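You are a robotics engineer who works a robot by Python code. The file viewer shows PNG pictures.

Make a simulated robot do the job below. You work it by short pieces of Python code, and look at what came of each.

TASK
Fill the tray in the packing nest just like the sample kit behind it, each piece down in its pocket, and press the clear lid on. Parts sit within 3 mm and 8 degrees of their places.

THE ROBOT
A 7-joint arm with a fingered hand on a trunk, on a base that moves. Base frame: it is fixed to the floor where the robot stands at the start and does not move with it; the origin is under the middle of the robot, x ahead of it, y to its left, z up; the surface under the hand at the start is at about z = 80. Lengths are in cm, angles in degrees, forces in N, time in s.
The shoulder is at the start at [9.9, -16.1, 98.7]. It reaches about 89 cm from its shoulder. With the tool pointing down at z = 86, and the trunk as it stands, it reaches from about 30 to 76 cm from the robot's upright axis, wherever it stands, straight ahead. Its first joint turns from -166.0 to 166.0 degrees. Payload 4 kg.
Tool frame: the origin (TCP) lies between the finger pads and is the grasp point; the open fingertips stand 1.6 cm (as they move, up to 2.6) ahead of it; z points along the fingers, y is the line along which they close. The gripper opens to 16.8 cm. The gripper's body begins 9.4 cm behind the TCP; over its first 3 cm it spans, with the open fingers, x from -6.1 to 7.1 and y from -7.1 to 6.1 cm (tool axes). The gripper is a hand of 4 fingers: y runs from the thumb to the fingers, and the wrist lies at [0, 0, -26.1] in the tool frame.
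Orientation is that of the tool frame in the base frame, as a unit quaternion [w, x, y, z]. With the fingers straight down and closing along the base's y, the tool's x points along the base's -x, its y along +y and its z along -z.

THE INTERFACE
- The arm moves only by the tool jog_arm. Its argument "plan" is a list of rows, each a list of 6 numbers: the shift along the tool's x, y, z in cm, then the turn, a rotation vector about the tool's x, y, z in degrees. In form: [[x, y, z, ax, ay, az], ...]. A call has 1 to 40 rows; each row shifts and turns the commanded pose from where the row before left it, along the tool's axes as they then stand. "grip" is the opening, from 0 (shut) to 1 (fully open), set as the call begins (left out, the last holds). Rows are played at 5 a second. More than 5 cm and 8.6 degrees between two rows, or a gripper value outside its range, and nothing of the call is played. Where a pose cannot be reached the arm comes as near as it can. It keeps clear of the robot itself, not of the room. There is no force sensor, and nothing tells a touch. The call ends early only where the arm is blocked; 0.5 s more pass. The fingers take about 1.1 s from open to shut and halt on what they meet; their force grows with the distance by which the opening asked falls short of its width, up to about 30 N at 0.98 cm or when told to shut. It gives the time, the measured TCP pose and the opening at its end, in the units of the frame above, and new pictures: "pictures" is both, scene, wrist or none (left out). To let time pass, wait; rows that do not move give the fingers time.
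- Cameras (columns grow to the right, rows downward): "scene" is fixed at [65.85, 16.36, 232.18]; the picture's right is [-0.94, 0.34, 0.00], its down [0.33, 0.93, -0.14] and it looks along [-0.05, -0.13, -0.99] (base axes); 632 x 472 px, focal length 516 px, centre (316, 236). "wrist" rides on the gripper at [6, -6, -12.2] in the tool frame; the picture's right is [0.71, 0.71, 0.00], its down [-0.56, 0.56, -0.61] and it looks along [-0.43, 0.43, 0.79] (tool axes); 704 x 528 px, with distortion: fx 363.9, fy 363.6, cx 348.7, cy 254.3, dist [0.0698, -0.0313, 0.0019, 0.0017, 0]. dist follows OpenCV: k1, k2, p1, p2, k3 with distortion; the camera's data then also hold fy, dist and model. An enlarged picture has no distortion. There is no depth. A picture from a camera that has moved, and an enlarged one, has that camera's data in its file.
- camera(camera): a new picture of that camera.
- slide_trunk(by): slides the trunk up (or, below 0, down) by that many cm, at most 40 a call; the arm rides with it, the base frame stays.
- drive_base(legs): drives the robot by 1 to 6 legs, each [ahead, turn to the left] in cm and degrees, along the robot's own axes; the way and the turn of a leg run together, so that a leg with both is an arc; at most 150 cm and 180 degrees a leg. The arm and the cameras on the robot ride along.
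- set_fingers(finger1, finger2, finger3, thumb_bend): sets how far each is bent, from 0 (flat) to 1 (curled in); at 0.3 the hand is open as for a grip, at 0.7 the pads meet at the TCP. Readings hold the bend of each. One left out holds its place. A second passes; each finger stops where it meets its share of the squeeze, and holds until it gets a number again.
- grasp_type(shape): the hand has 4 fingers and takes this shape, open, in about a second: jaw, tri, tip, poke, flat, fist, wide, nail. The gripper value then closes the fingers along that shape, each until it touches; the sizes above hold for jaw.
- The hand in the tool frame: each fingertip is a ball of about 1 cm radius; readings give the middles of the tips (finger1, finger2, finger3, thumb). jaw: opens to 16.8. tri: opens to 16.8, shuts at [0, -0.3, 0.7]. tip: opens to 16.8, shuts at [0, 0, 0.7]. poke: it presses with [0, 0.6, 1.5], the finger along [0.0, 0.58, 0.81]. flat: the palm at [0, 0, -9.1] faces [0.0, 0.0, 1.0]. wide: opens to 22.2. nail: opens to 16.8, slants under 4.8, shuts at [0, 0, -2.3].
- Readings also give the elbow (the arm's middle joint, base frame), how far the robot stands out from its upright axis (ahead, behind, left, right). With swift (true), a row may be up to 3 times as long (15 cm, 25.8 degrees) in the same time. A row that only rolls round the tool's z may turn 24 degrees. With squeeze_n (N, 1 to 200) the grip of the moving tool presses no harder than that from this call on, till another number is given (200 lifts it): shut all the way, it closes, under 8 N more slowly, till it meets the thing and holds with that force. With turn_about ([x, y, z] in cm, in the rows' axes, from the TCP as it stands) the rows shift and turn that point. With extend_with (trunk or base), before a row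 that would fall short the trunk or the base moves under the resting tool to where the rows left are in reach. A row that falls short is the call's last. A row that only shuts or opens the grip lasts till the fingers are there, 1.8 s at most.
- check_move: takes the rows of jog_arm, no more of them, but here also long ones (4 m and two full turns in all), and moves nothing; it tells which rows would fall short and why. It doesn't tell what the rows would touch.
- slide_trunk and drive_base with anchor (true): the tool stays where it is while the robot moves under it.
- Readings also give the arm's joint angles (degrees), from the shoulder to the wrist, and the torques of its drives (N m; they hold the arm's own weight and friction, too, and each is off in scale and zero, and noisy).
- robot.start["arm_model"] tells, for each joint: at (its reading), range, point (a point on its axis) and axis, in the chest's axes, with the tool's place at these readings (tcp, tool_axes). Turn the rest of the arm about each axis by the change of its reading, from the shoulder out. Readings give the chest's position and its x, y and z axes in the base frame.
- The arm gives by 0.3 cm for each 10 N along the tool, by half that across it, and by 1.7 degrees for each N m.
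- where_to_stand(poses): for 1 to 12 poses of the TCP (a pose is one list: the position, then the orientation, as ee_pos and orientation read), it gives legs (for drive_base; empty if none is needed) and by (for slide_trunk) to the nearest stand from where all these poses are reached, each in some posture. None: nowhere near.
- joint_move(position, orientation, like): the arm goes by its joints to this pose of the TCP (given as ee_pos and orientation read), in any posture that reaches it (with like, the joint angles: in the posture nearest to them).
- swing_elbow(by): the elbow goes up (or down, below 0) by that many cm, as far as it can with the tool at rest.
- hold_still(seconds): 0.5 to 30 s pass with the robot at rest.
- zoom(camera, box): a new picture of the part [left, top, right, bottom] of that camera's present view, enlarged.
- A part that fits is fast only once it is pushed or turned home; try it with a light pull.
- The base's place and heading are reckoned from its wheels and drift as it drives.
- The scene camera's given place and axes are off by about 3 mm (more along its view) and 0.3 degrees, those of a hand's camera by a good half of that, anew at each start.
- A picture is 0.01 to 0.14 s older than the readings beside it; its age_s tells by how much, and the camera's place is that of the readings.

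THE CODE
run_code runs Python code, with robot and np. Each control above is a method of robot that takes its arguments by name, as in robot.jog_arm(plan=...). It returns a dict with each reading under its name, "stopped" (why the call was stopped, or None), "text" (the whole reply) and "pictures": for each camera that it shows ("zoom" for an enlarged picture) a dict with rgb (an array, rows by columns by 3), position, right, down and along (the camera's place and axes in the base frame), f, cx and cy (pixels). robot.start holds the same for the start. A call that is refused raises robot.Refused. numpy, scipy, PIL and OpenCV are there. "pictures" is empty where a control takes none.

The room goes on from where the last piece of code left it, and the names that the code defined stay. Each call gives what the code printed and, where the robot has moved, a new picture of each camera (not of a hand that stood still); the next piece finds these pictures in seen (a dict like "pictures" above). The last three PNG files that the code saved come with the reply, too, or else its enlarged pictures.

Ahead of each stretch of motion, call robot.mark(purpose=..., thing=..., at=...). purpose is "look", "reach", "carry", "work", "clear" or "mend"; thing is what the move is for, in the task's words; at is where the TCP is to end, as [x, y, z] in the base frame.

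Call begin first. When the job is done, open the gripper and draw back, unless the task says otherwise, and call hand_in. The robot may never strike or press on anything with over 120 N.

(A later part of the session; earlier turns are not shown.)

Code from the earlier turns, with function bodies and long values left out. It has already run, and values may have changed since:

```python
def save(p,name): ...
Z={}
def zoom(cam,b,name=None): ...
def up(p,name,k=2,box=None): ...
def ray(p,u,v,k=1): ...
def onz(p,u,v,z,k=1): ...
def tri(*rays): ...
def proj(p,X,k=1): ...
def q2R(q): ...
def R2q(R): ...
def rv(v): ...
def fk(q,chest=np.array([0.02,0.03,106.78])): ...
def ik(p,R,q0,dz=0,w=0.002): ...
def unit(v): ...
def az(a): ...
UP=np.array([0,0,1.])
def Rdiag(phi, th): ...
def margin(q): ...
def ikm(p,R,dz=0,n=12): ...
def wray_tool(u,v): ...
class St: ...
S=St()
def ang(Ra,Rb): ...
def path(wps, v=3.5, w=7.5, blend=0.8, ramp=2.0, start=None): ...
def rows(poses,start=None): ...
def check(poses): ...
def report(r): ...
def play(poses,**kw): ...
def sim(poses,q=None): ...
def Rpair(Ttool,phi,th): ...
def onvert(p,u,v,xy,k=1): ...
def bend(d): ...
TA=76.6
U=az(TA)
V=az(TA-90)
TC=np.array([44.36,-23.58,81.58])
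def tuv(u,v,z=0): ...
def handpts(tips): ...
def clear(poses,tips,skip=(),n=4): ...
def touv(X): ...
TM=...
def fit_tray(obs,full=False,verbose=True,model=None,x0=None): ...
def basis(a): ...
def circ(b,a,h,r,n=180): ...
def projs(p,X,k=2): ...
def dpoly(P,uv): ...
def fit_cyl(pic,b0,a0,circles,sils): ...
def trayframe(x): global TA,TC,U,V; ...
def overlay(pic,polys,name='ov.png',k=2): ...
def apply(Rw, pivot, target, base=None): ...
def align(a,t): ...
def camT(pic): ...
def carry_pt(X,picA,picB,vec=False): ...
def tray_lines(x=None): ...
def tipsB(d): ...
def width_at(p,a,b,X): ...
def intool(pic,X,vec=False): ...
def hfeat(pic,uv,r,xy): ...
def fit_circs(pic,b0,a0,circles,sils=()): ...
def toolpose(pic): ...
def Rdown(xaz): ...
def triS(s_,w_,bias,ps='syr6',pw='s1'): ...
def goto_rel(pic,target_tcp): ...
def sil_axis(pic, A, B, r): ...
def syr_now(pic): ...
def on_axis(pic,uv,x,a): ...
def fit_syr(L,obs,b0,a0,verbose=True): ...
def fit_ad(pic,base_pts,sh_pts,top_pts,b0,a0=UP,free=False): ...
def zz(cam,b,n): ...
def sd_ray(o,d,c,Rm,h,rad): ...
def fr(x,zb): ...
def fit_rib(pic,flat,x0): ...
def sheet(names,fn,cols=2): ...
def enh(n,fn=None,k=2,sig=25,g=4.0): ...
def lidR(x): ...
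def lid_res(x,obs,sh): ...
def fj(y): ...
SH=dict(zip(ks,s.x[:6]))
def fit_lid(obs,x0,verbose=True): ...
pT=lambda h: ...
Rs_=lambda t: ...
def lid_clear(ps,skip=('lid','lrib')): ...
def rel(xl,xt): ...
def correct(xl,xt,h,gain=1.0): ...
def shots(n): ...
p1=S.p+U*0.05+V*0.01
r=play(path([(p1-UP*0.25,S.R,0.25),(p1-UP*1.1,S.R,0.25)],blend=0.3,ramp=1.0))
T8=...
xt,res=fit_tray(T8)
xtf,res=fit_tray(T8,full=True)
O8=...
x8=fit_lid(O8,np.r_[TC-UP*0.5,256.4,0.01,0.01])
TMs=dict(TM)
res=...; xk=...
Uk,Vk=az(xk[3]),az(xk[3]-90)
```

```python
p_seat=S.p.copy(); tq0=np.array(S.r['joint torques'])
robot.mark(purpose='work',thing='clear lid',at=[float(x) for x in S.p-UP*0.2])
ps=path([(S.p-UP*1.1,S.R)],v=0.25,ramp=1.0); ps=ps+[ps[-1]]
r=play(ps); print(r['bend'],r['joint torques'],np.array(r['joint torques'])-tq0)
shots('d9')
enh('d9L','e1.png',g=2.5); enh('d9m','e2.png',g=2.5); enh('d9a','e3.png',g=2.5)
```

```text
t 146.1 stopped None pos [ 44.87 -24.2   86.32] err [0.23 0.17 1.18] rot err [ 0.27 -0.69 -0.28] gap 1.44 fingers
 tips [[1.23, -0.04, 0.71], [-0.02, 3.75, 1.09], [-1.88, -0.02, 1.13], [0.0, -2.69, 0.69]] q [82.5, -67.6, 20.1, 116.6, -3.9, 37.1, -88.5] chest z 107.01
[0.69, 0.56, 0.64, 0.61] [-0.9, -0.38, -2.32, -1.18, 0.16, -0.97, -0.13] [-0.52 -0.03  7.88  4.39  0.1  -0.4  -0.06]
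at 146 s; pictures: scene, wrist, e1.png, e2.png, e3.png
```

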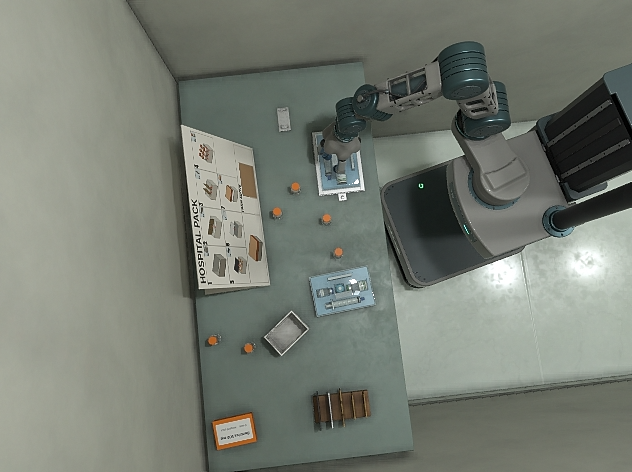

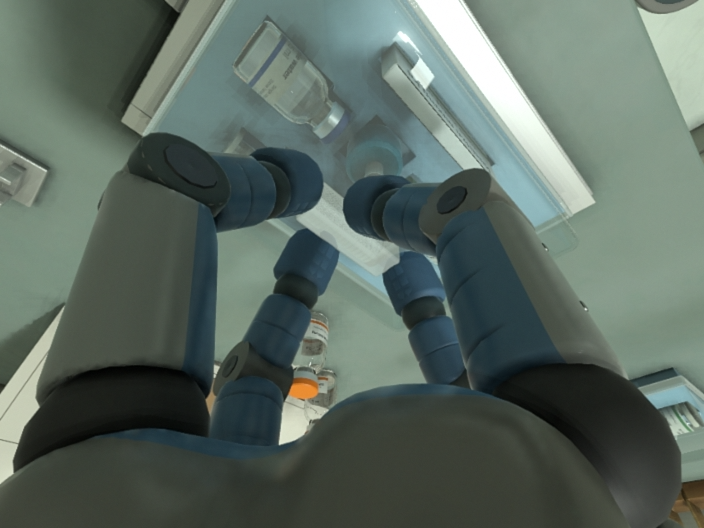

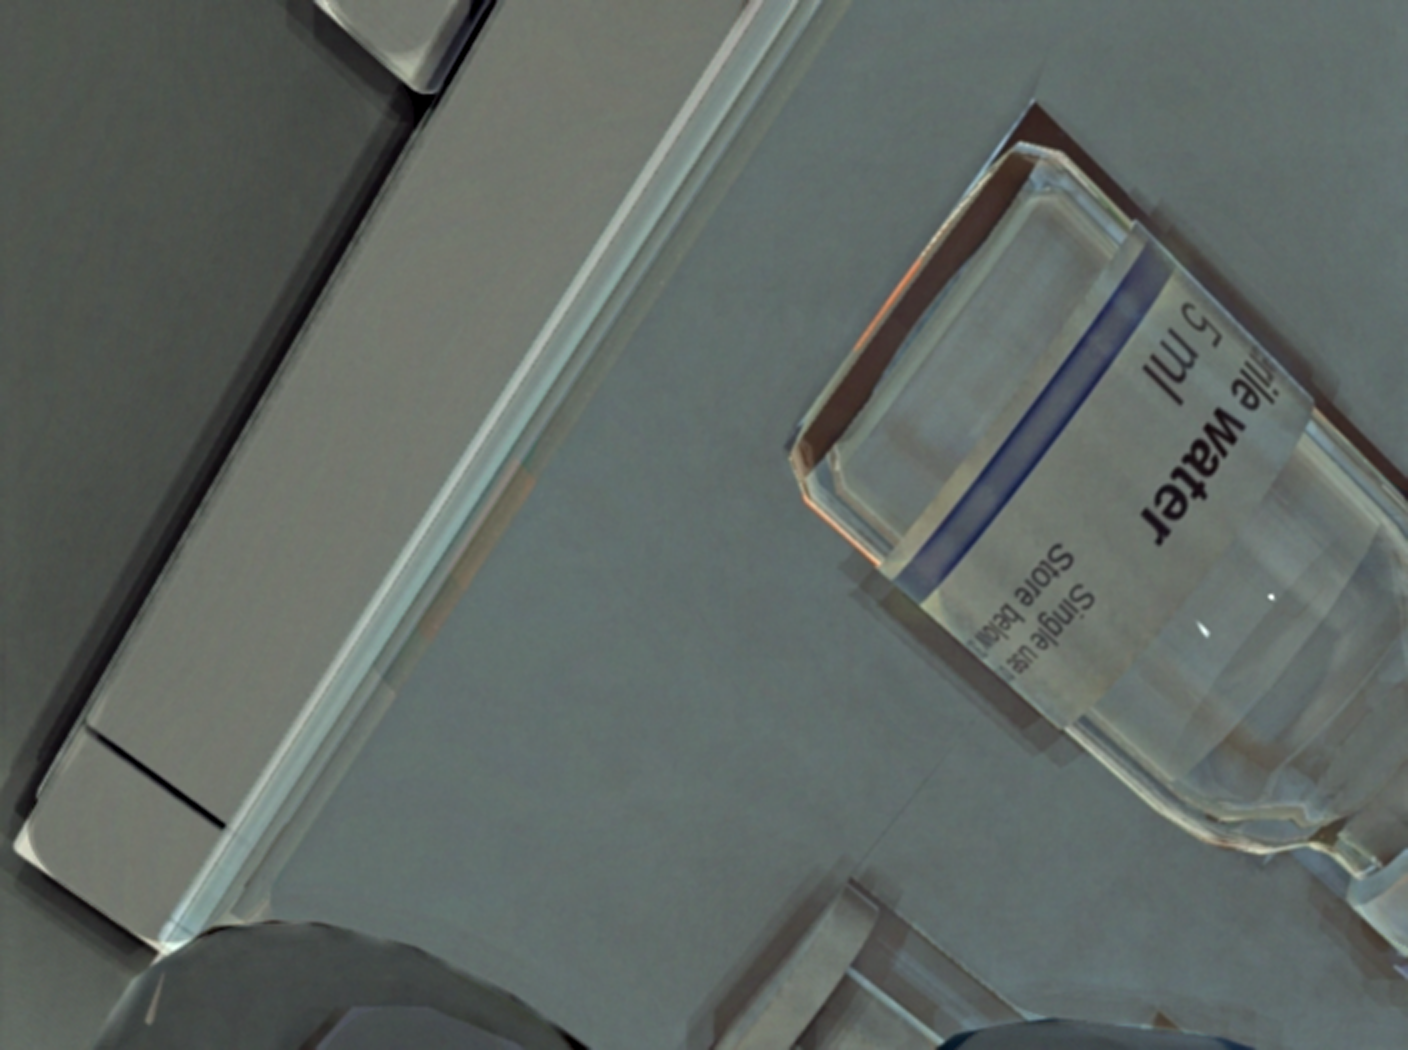

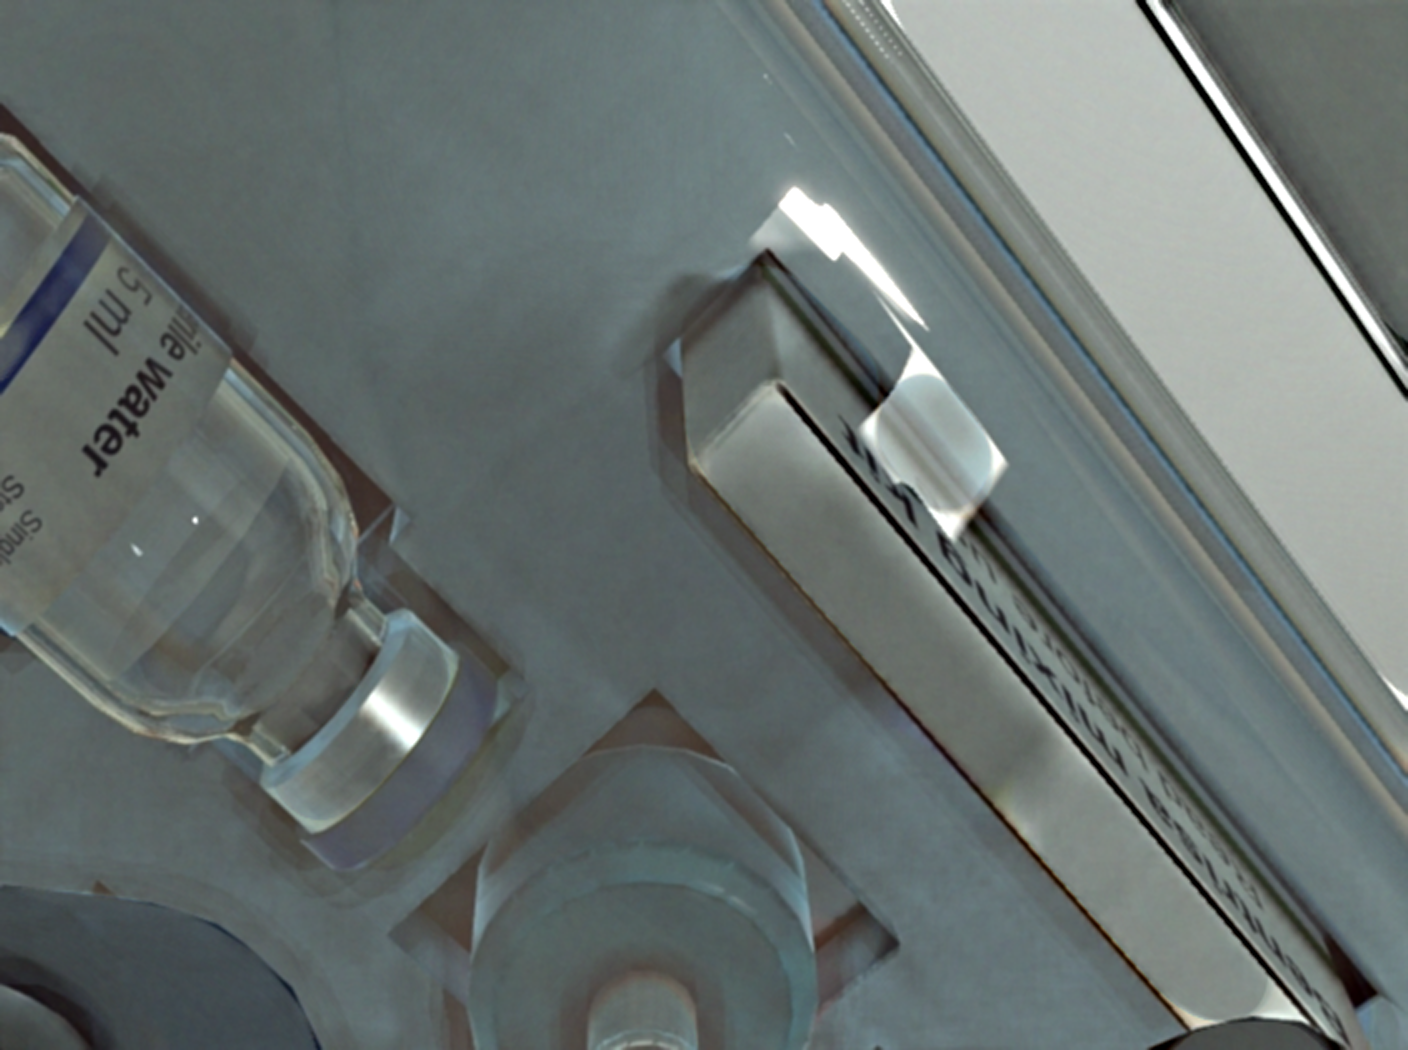

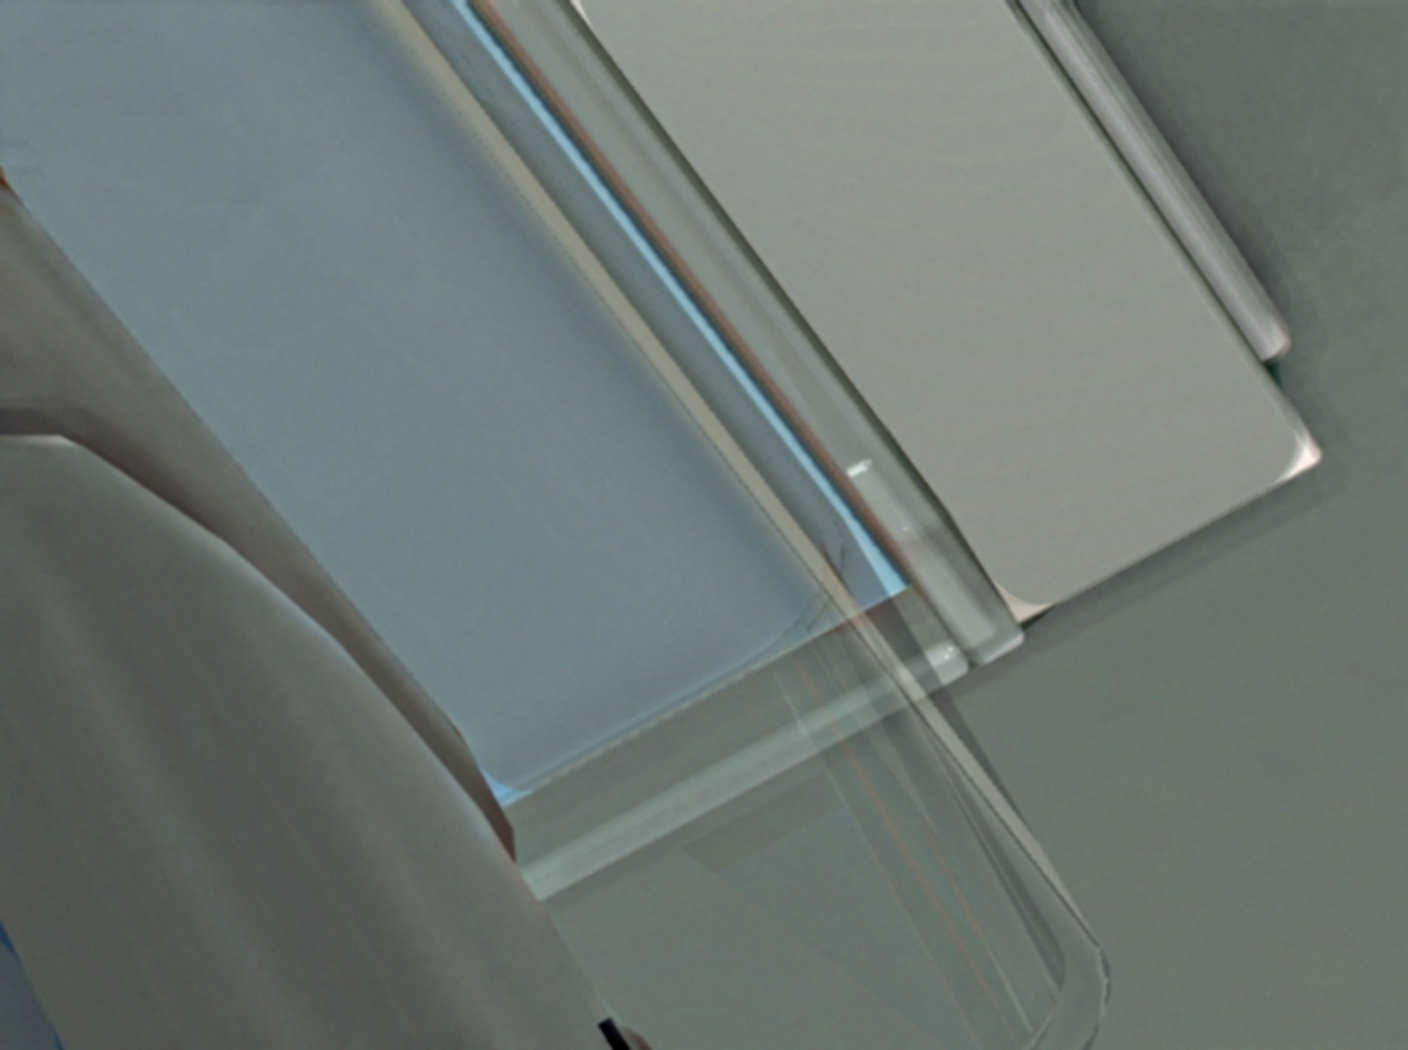

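```python
enh('d9F','e1.png',g=3.5); enh('d9r','e2.png',g=2.5); up(Z['d9S2'],'e3.png')
```

```text
at 146 s; pictures: e1.png, e2.png, e3.png
```

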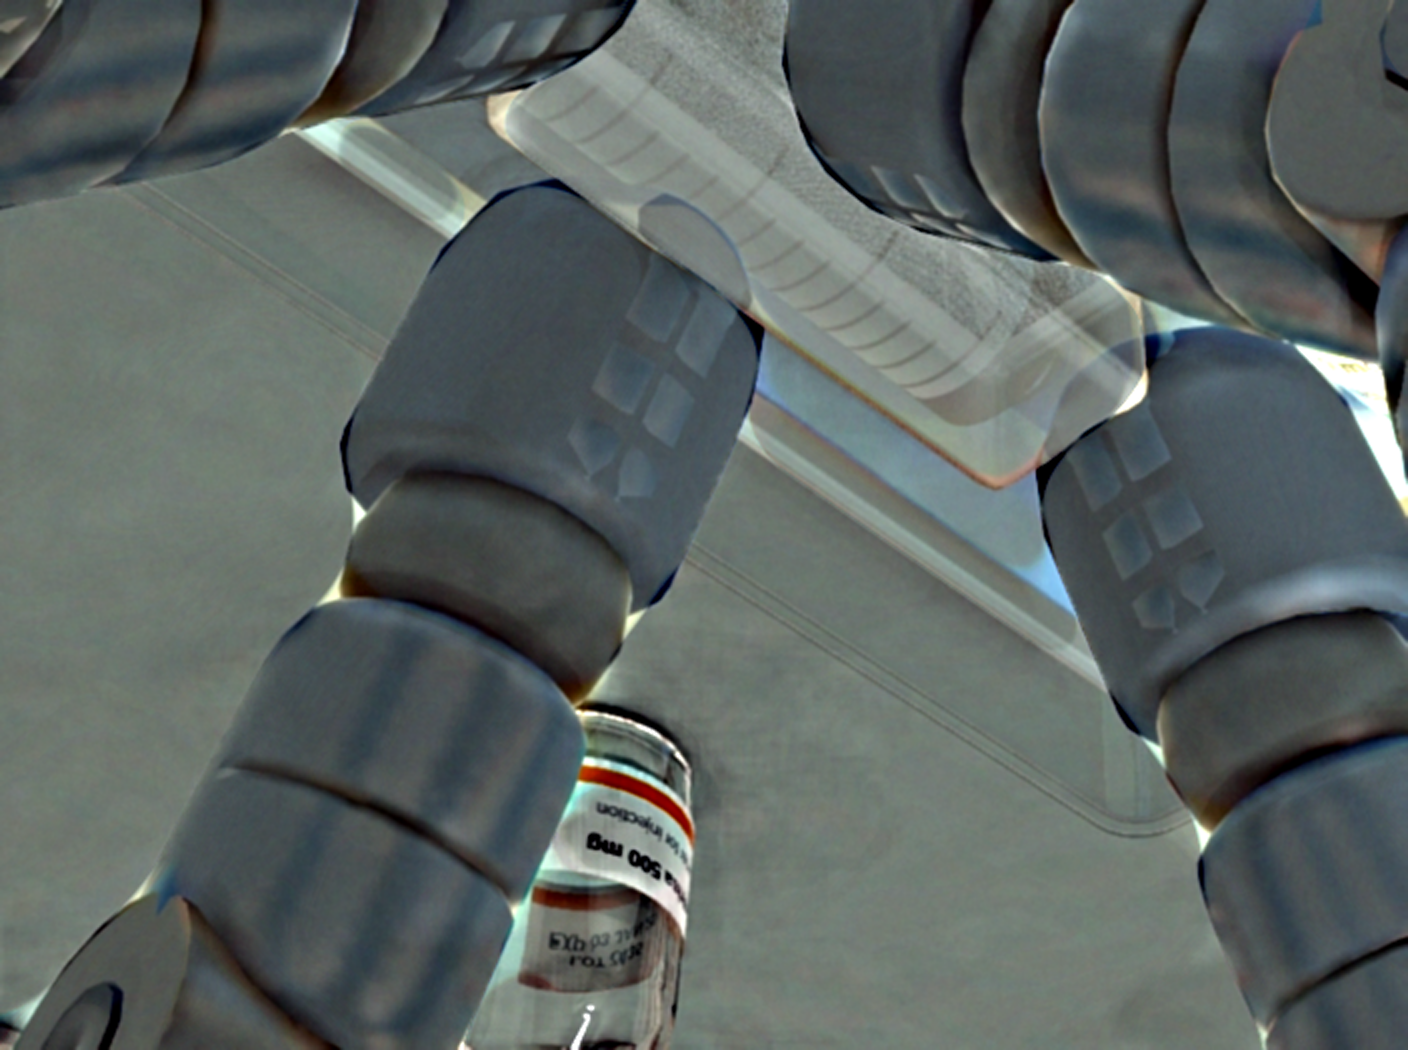

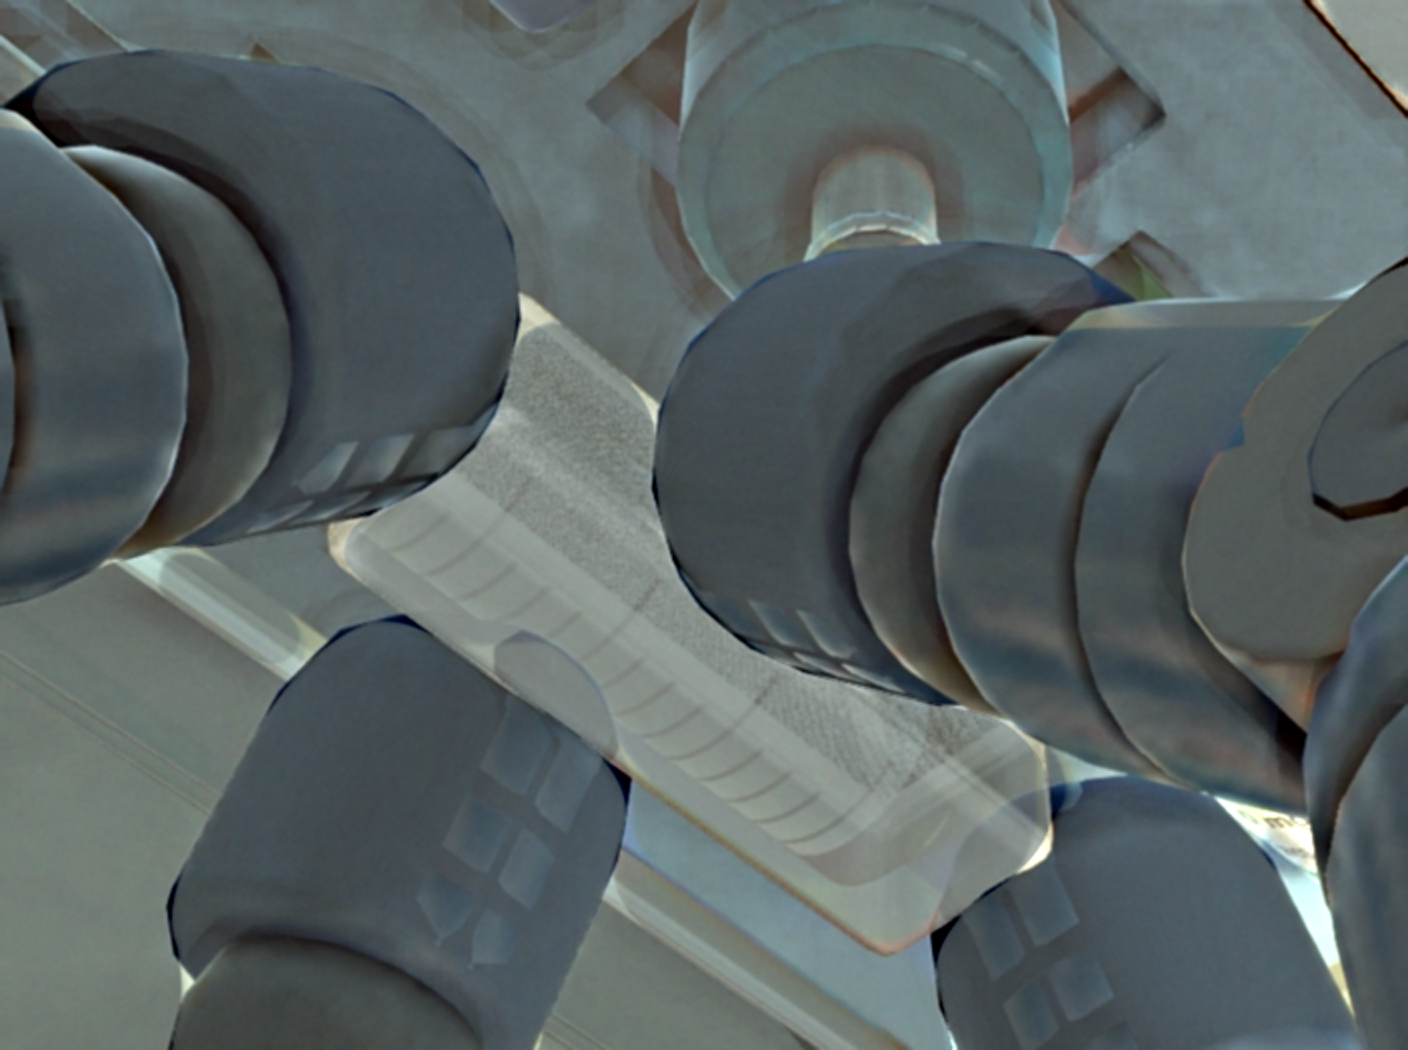

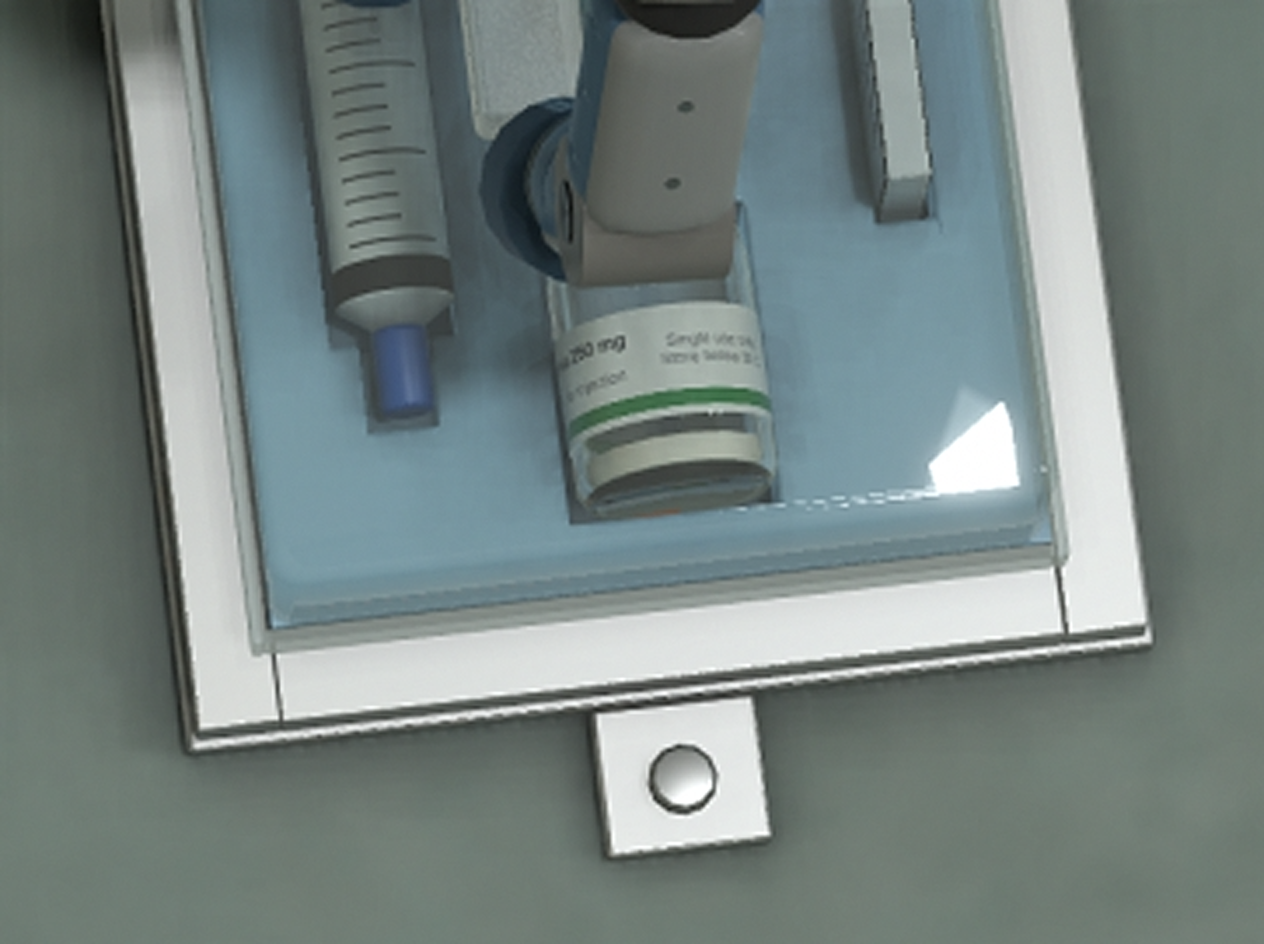

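```python
T9=[('d9L',{'tlt':(229,912),'br':(1034,100),'bl':(786,443)}),('d9m',{'l2':(767,250),'l3':(1378,996),'a2':(654,687),'a3':(901,943),'a1':(386,934)}),('d9a',{'trb':(917,582)})]
xt,res=fit_tray(T9); print(res.round(1)); xtf,res=fit_tray(T9,full=True)
O9=[('d9L','cL',(158,935)),('d9L','sL',(747,0)),('d9L','sL',(450,470)),('d9a','cR',(1027,638)),('d9a','sN',(573,0)),('d9m','sN',(881,0)),('d9F','sF',(298,132)),('d9F','sF',(447,237)),('d9F','sF',(738,437)),('d9F','sF',(1110,692)),('d9F','dF',(135,195)),('d9F','dF',(378,360)),('d9F','dF',(688,556)),('d9F','dF',(1090,817))]+[('d9r','rib',p) for p in [(550,312),(640,390),(327,535),(355,578),(750,862),(886,955),(1053,830),(1047,770)]]
x9=fit_lid(O9,np.r_[TC-UP*0.5,256.4,0.01,0.01])
rel(x9,xt); rel(x9,xtf)
# force from the torques
def jac(q):
    ch=np.array(S.r['chest position']); p0=fk(np.array(q,float),ch)[0]; J=[]
    for i in range(7):
        d=np.zeros(7); d[i]=0.1; J.append((fk(np.array(q)+d,ch)[0]-p0)/np.radians(0.1)/100)
    return np.array(J)
J=jac(S.r['joint angles']); F=np.linalg.lstsq(J,np.array(S.r['joint torques'])-tq0,rcond=None)[0]; print('force',F.round(1))
```

```text
fit [ 44.12 -23.43  81.73  76.43] rms 2.7 max 5.0
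[ 3.2  2.2 -0.9  0.5 -1.   3.5  3.1 -5.   3.5 -2.9 -0.7 -2.8 -2.2 -2.9 -1.7 -1.6 -1.7  4. ]
fit [ 44.11 -23.43  81.73  76.39  -0.18   0.32] rms 2.6 max 4.5
lid [ 44.15 -23.44  81.22 256.51   0.06  -0.33] res [-0.02  0.01 -0.01 -0.01  0.01 -0.   -0.04 -0.04  0.04  0.05  0.04  0.02 -0.05 -0.01 -0.04 -0.05 -0.01 -0.03  0.    0.02  0.   -0.   -0.01 -0.02]
lid centre (u,v,z) [-0.01  0.04 -0.51] yaw 0.09 normal [-0.   -0.01  1.  ]
 corners [[-8.78, 5.91, -0.5], [8.78, 5.88, -0.45], [8.76, -5.83, -0.52], [-8.79, -5.81, -0.56]]
lid centre (u,v,z) [-0.    0.05 -0.51] yaw 0.12 normal [-0.01 -0.01  1.  ]
 corners [[-8.77, 5.92, -0.51], [8.79, 5.88, -0.39], [8.76, -5.83, -0.51], [-8.79, -5.79, -0.63]]
force [  3.3  -0.5 -23.1]
at 146 s; pictures: none, as the robot has not moved
```

```python
robot.mark(purpose='work',thing='clear lid',at=[float(x) for x in p_seat+UP*0.35])
r=play(path([(p_seat+UP*0.35,S.R)],v=0.35,ramp=1.0)); print(r['bend'],r['joint torques'],np.array(r['joint torques'])-tq0)
shots('e1')
enh('e1L','e1.png',g=2.5); enh('e1a','e2.png',g=2.5); up(Z['e1S2'],'e3.png')
```

```text
t 147.8 stopped None pos [ 44.8  -24.17  86.67] err [0.16 0.2  0.08] rot err [-0.02 -0.2  -0.29] gap 1.46 fingers
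 tips [[1.21, -0.02, 0.78], [-0.02, 3.75, 1.09], [-1.88, -0.02, 1.13], [-0.04, -2.71, 0.61]] q [82.1, -67.7, 19.1, 116.8, -3.2, 38.0, -88.5] chest z 107.13
[0.68, 0.56, 0.64, 0.61] [-0.41, -0.11, -11.34, -6.55, -0.05, -0.56, -0.07] [-0.03  0.24 -1.14 -0.98 -0.11  0.01  0.  ]
at 148 s; pictures: scene, wrist, e1.png, e2.png, e3.png
```

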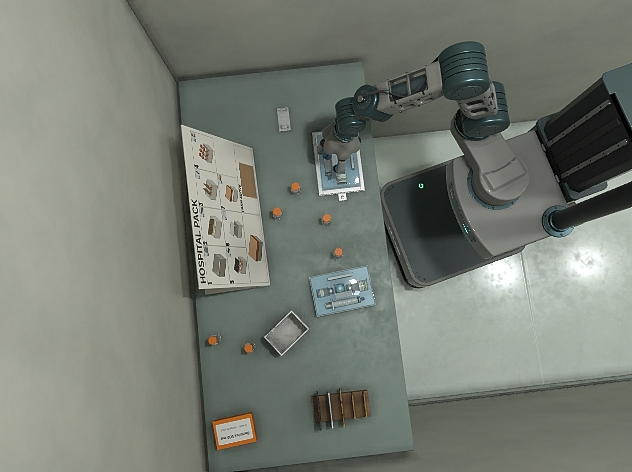

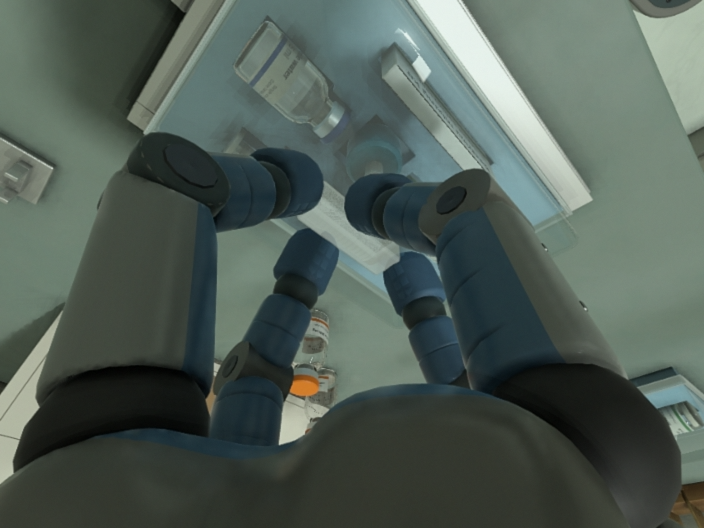

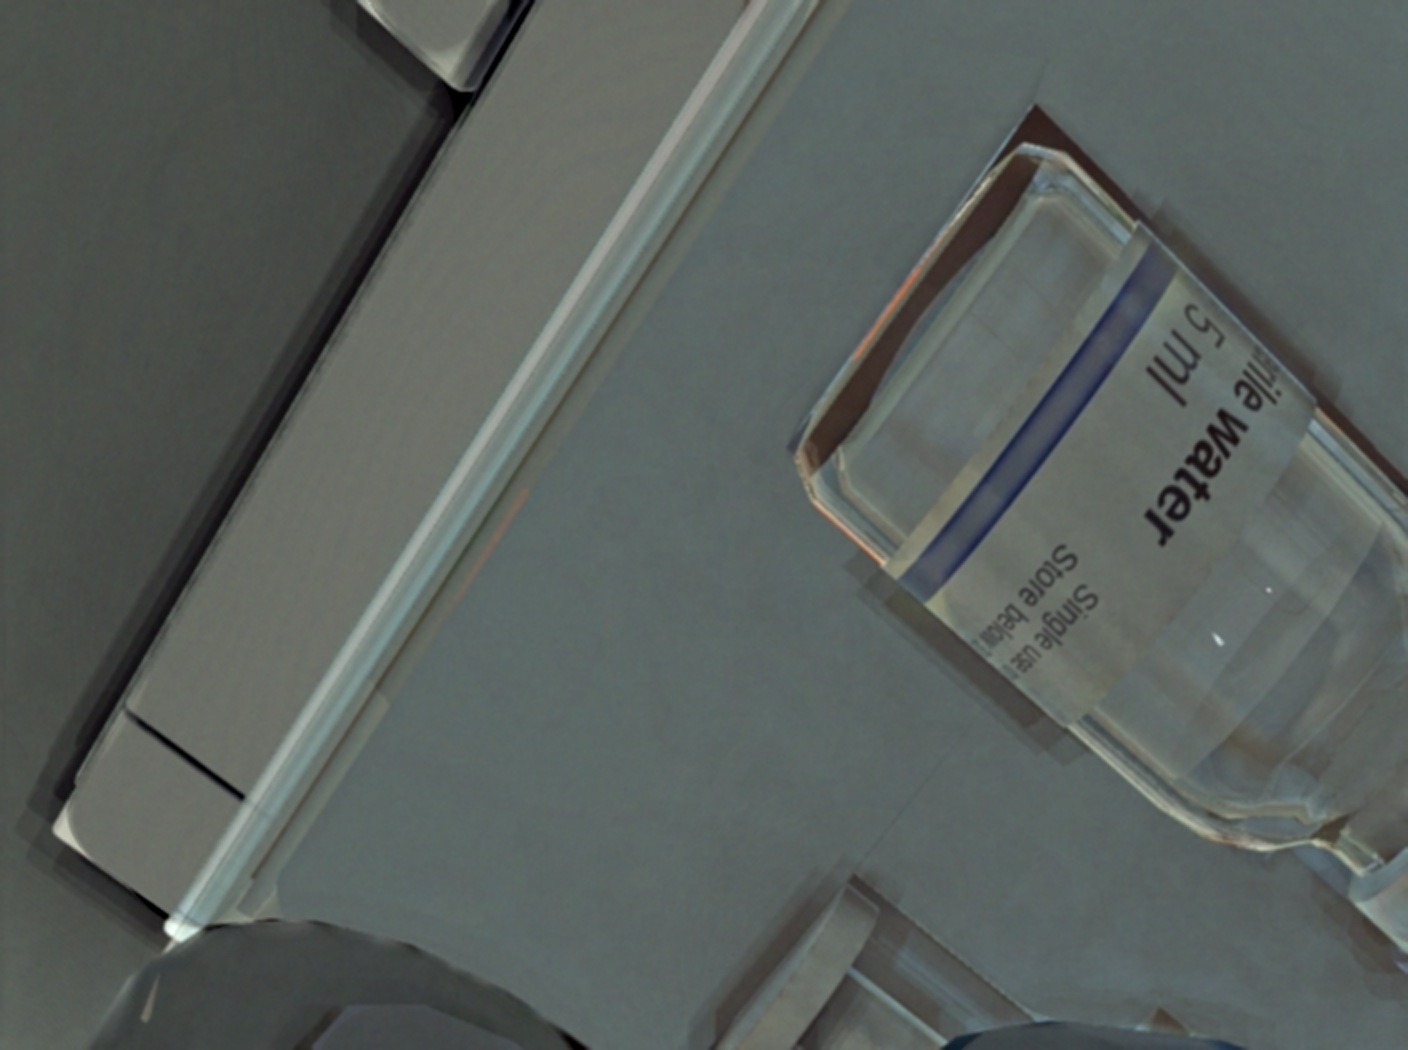

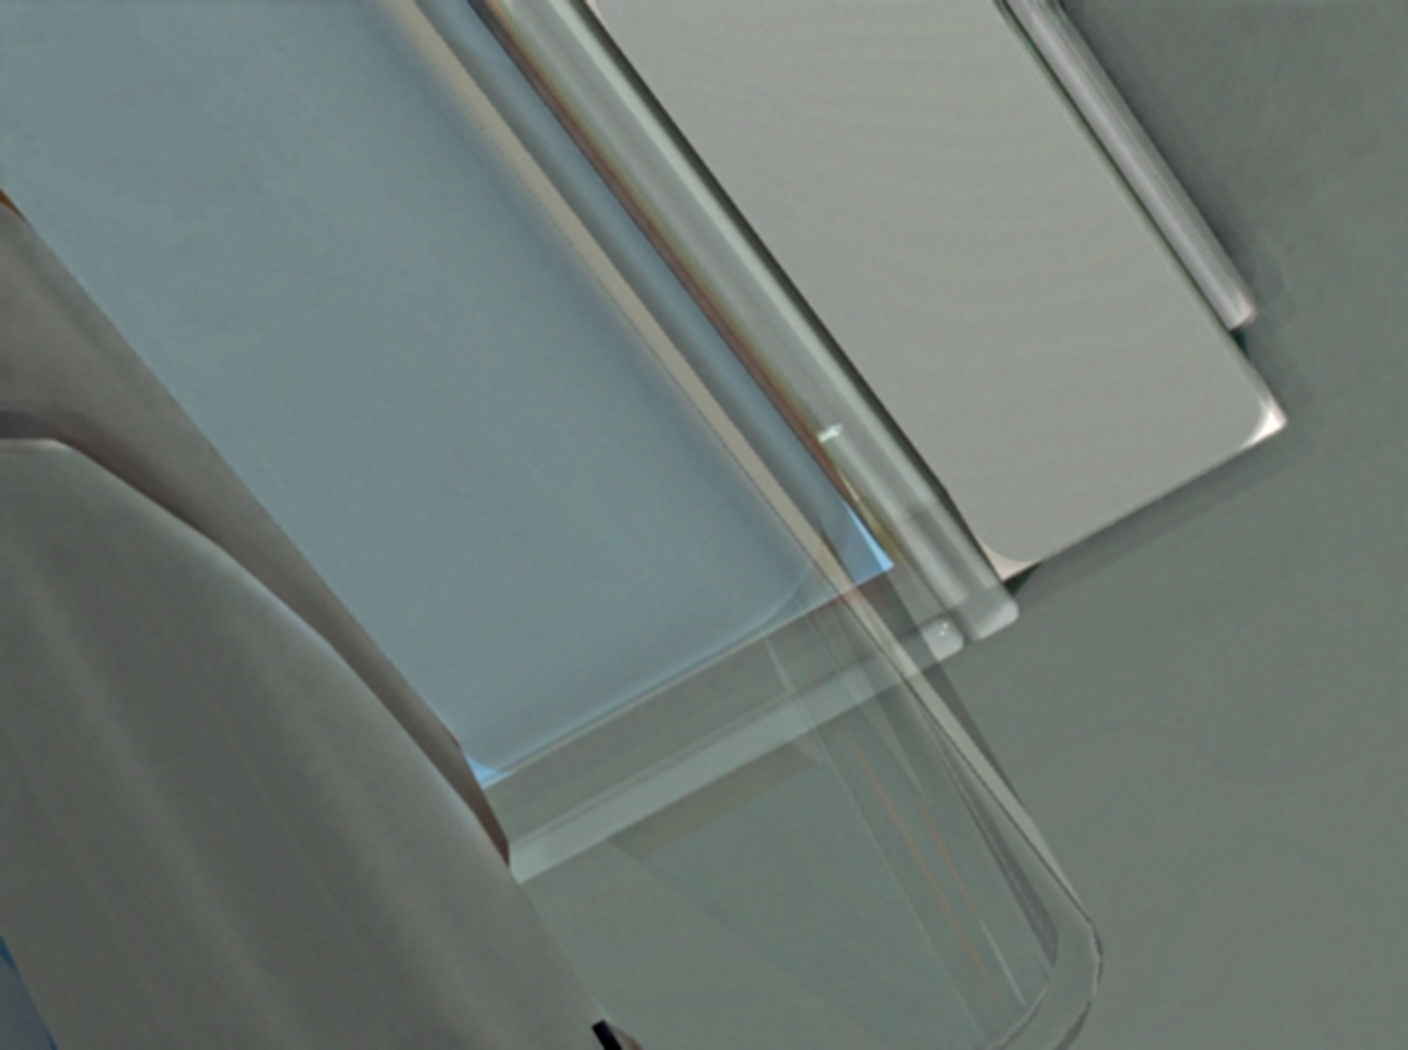

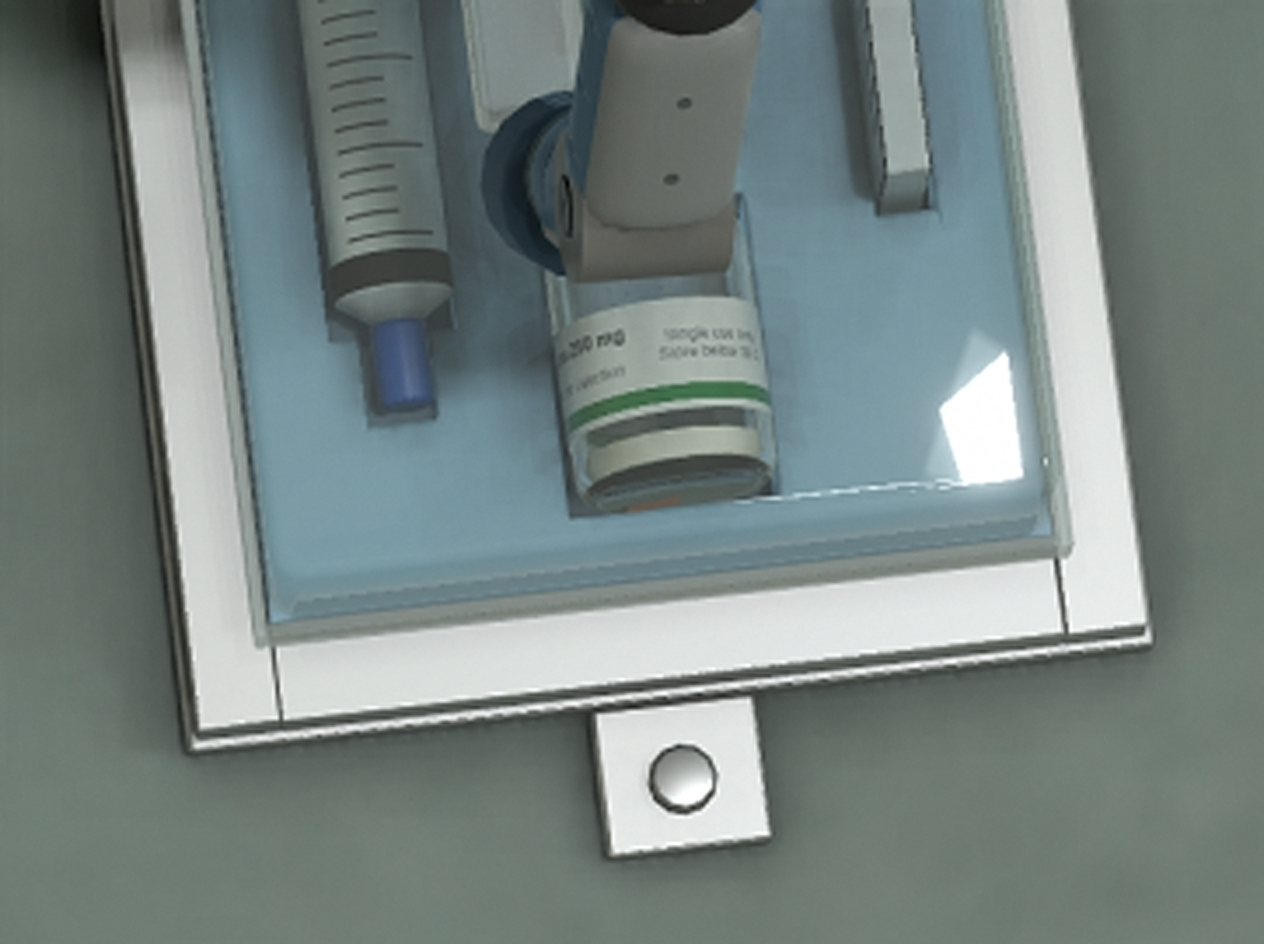

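```python
robot.mark(purpose='carry',thing='tray with its lid',at=[float(x) for x in p_seat-UP*0.2])
r=play(path([(p_seat-UP*0.25,S.R)],v=0.25,ramp=1.0)); print(np.array(r['joint torques'])-tq0)
pe=np.array([38.5,-30.,99.])
robot.mark(purpose='clear',thing='clear lid',at=[float(x) for x in pe])
r=robot.set_fingers(finger1=0.58,finger3=0.58,finger2=0.50,thumb_bend=0.50); S.r=r; report(r); print(r['bend'])
zz('wrist',[100,0,600,375],'e2'); zz('scene',[310,160,370,205],'e2S2')
```

```text
t 149.1 stopped None pos [ 44.6  -24.23  86.54] err [-0.04  0.14  0.55] rot err [-0.15 -0.3  -0.19] gap 1.47 fingers
 tips [[1.21, -0.02, 0.78], [-0.02, 3.75, 1.09], [-1.88, -0.02, 1.13], [0.06, -2.68, 0.71]] q [82.1, -67.7, 19.5, 117.0, -3.2, 37.3, -88.5] chest z 107.05
[-0.55 -0.14  0.92 -0.04 -0.54 -0.3  -0.02]
t 150.4 stopped None pos [ 44.95 -23.98  86.42] err [0.31 0.39 0.43] rot err [-0.74 -0.46 -0.34] gap 5.0 fingers
 tips [[2.52, -0.05, 0.62], [0.01, 4.98, 1.16], [-3.29, -0.02, 1.17], [-0.01, -6.02, 0.73]] q [81.8, -68.0, 19.4, 117.1, -2.6, 37.1, -88.4] chest z 107.04
[0.63, 0.5, 0.58, 0.44]
at 150 s; pictures: scene, wrist, e2u.png, e2S2u.png
```

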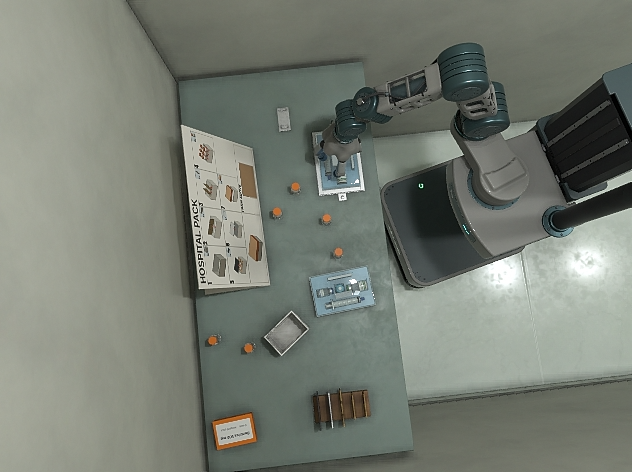

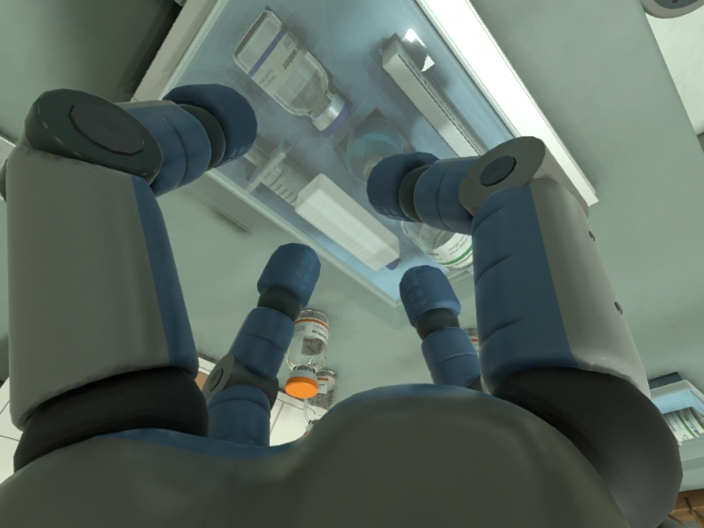

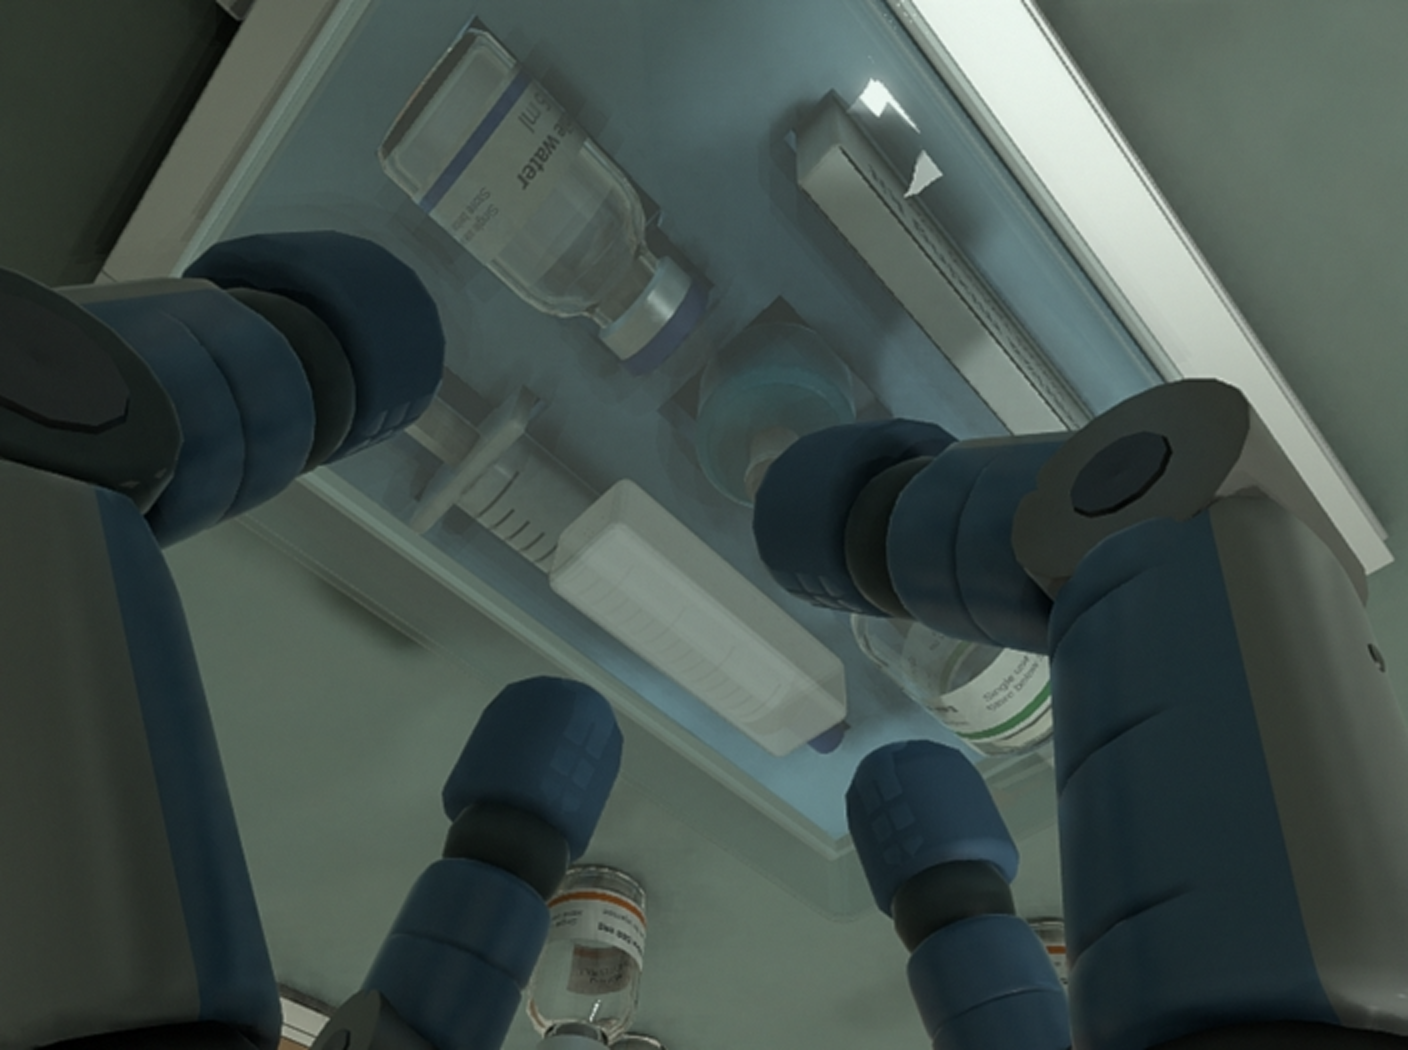

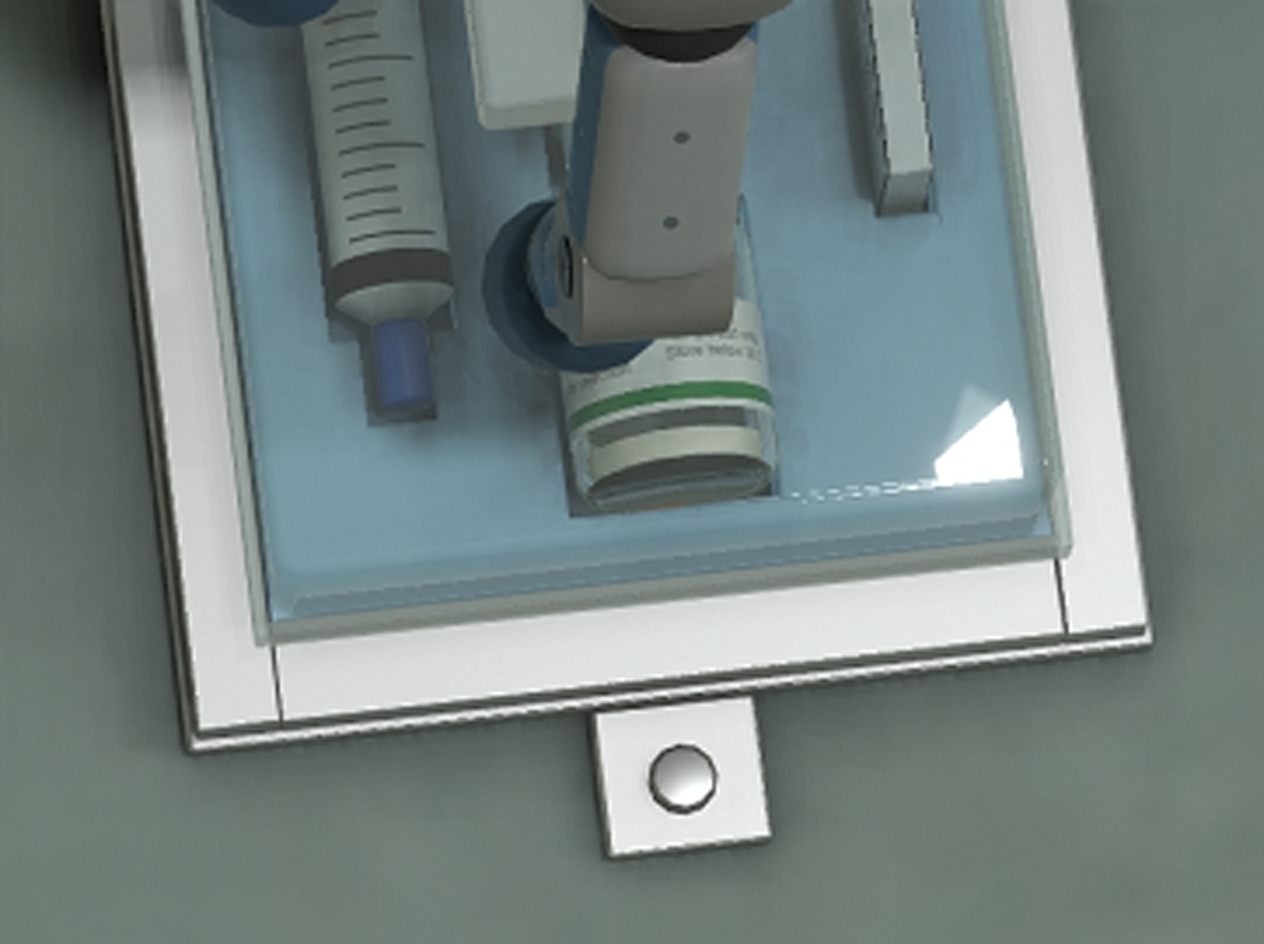

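```python
Re=Rdown(TA+90)
ps=path([(S.p+UP*4.0,S.R,1.3),(pe,Re,2.5)],blend=1.0,ramp=2.0)
t=check(ps); print(t); assert 'every row' in t
r=play(ps,grip=1.0)
zz('scene',[290,122,396,202],'trayF')
up(robot.camera(camera='wrist')['pictures']['wrist'],'w.png')
```

```text
every row is in reach
fingertips at the last pose, as now bent (base frame): [[36.2, -29.2, 98.5], [39.8, -24.9, 98.0], [41.7, -30.5, 97.9], [37.2, -35.6, 98.4]]
t 152.9 stopped None pos [ 38.75 -29.64  99.13] err [0.25 0.36 0.13] rot err [ 0.1  -0.13 -0.06] gap 16.82 tip
 tips [[12.43, -0.01, -1.32], [0.03, 9.39, 0.61], [-12.38, -0.01, -1.31], [0.01, -9.39, 0.69]] q [87.4, -65.1, 6.7, 105.7, -0.2, 67.5, -98.5] chest z 107.08
at 153 s; pictures: scene, wrist, trayFu.png, w.png
```

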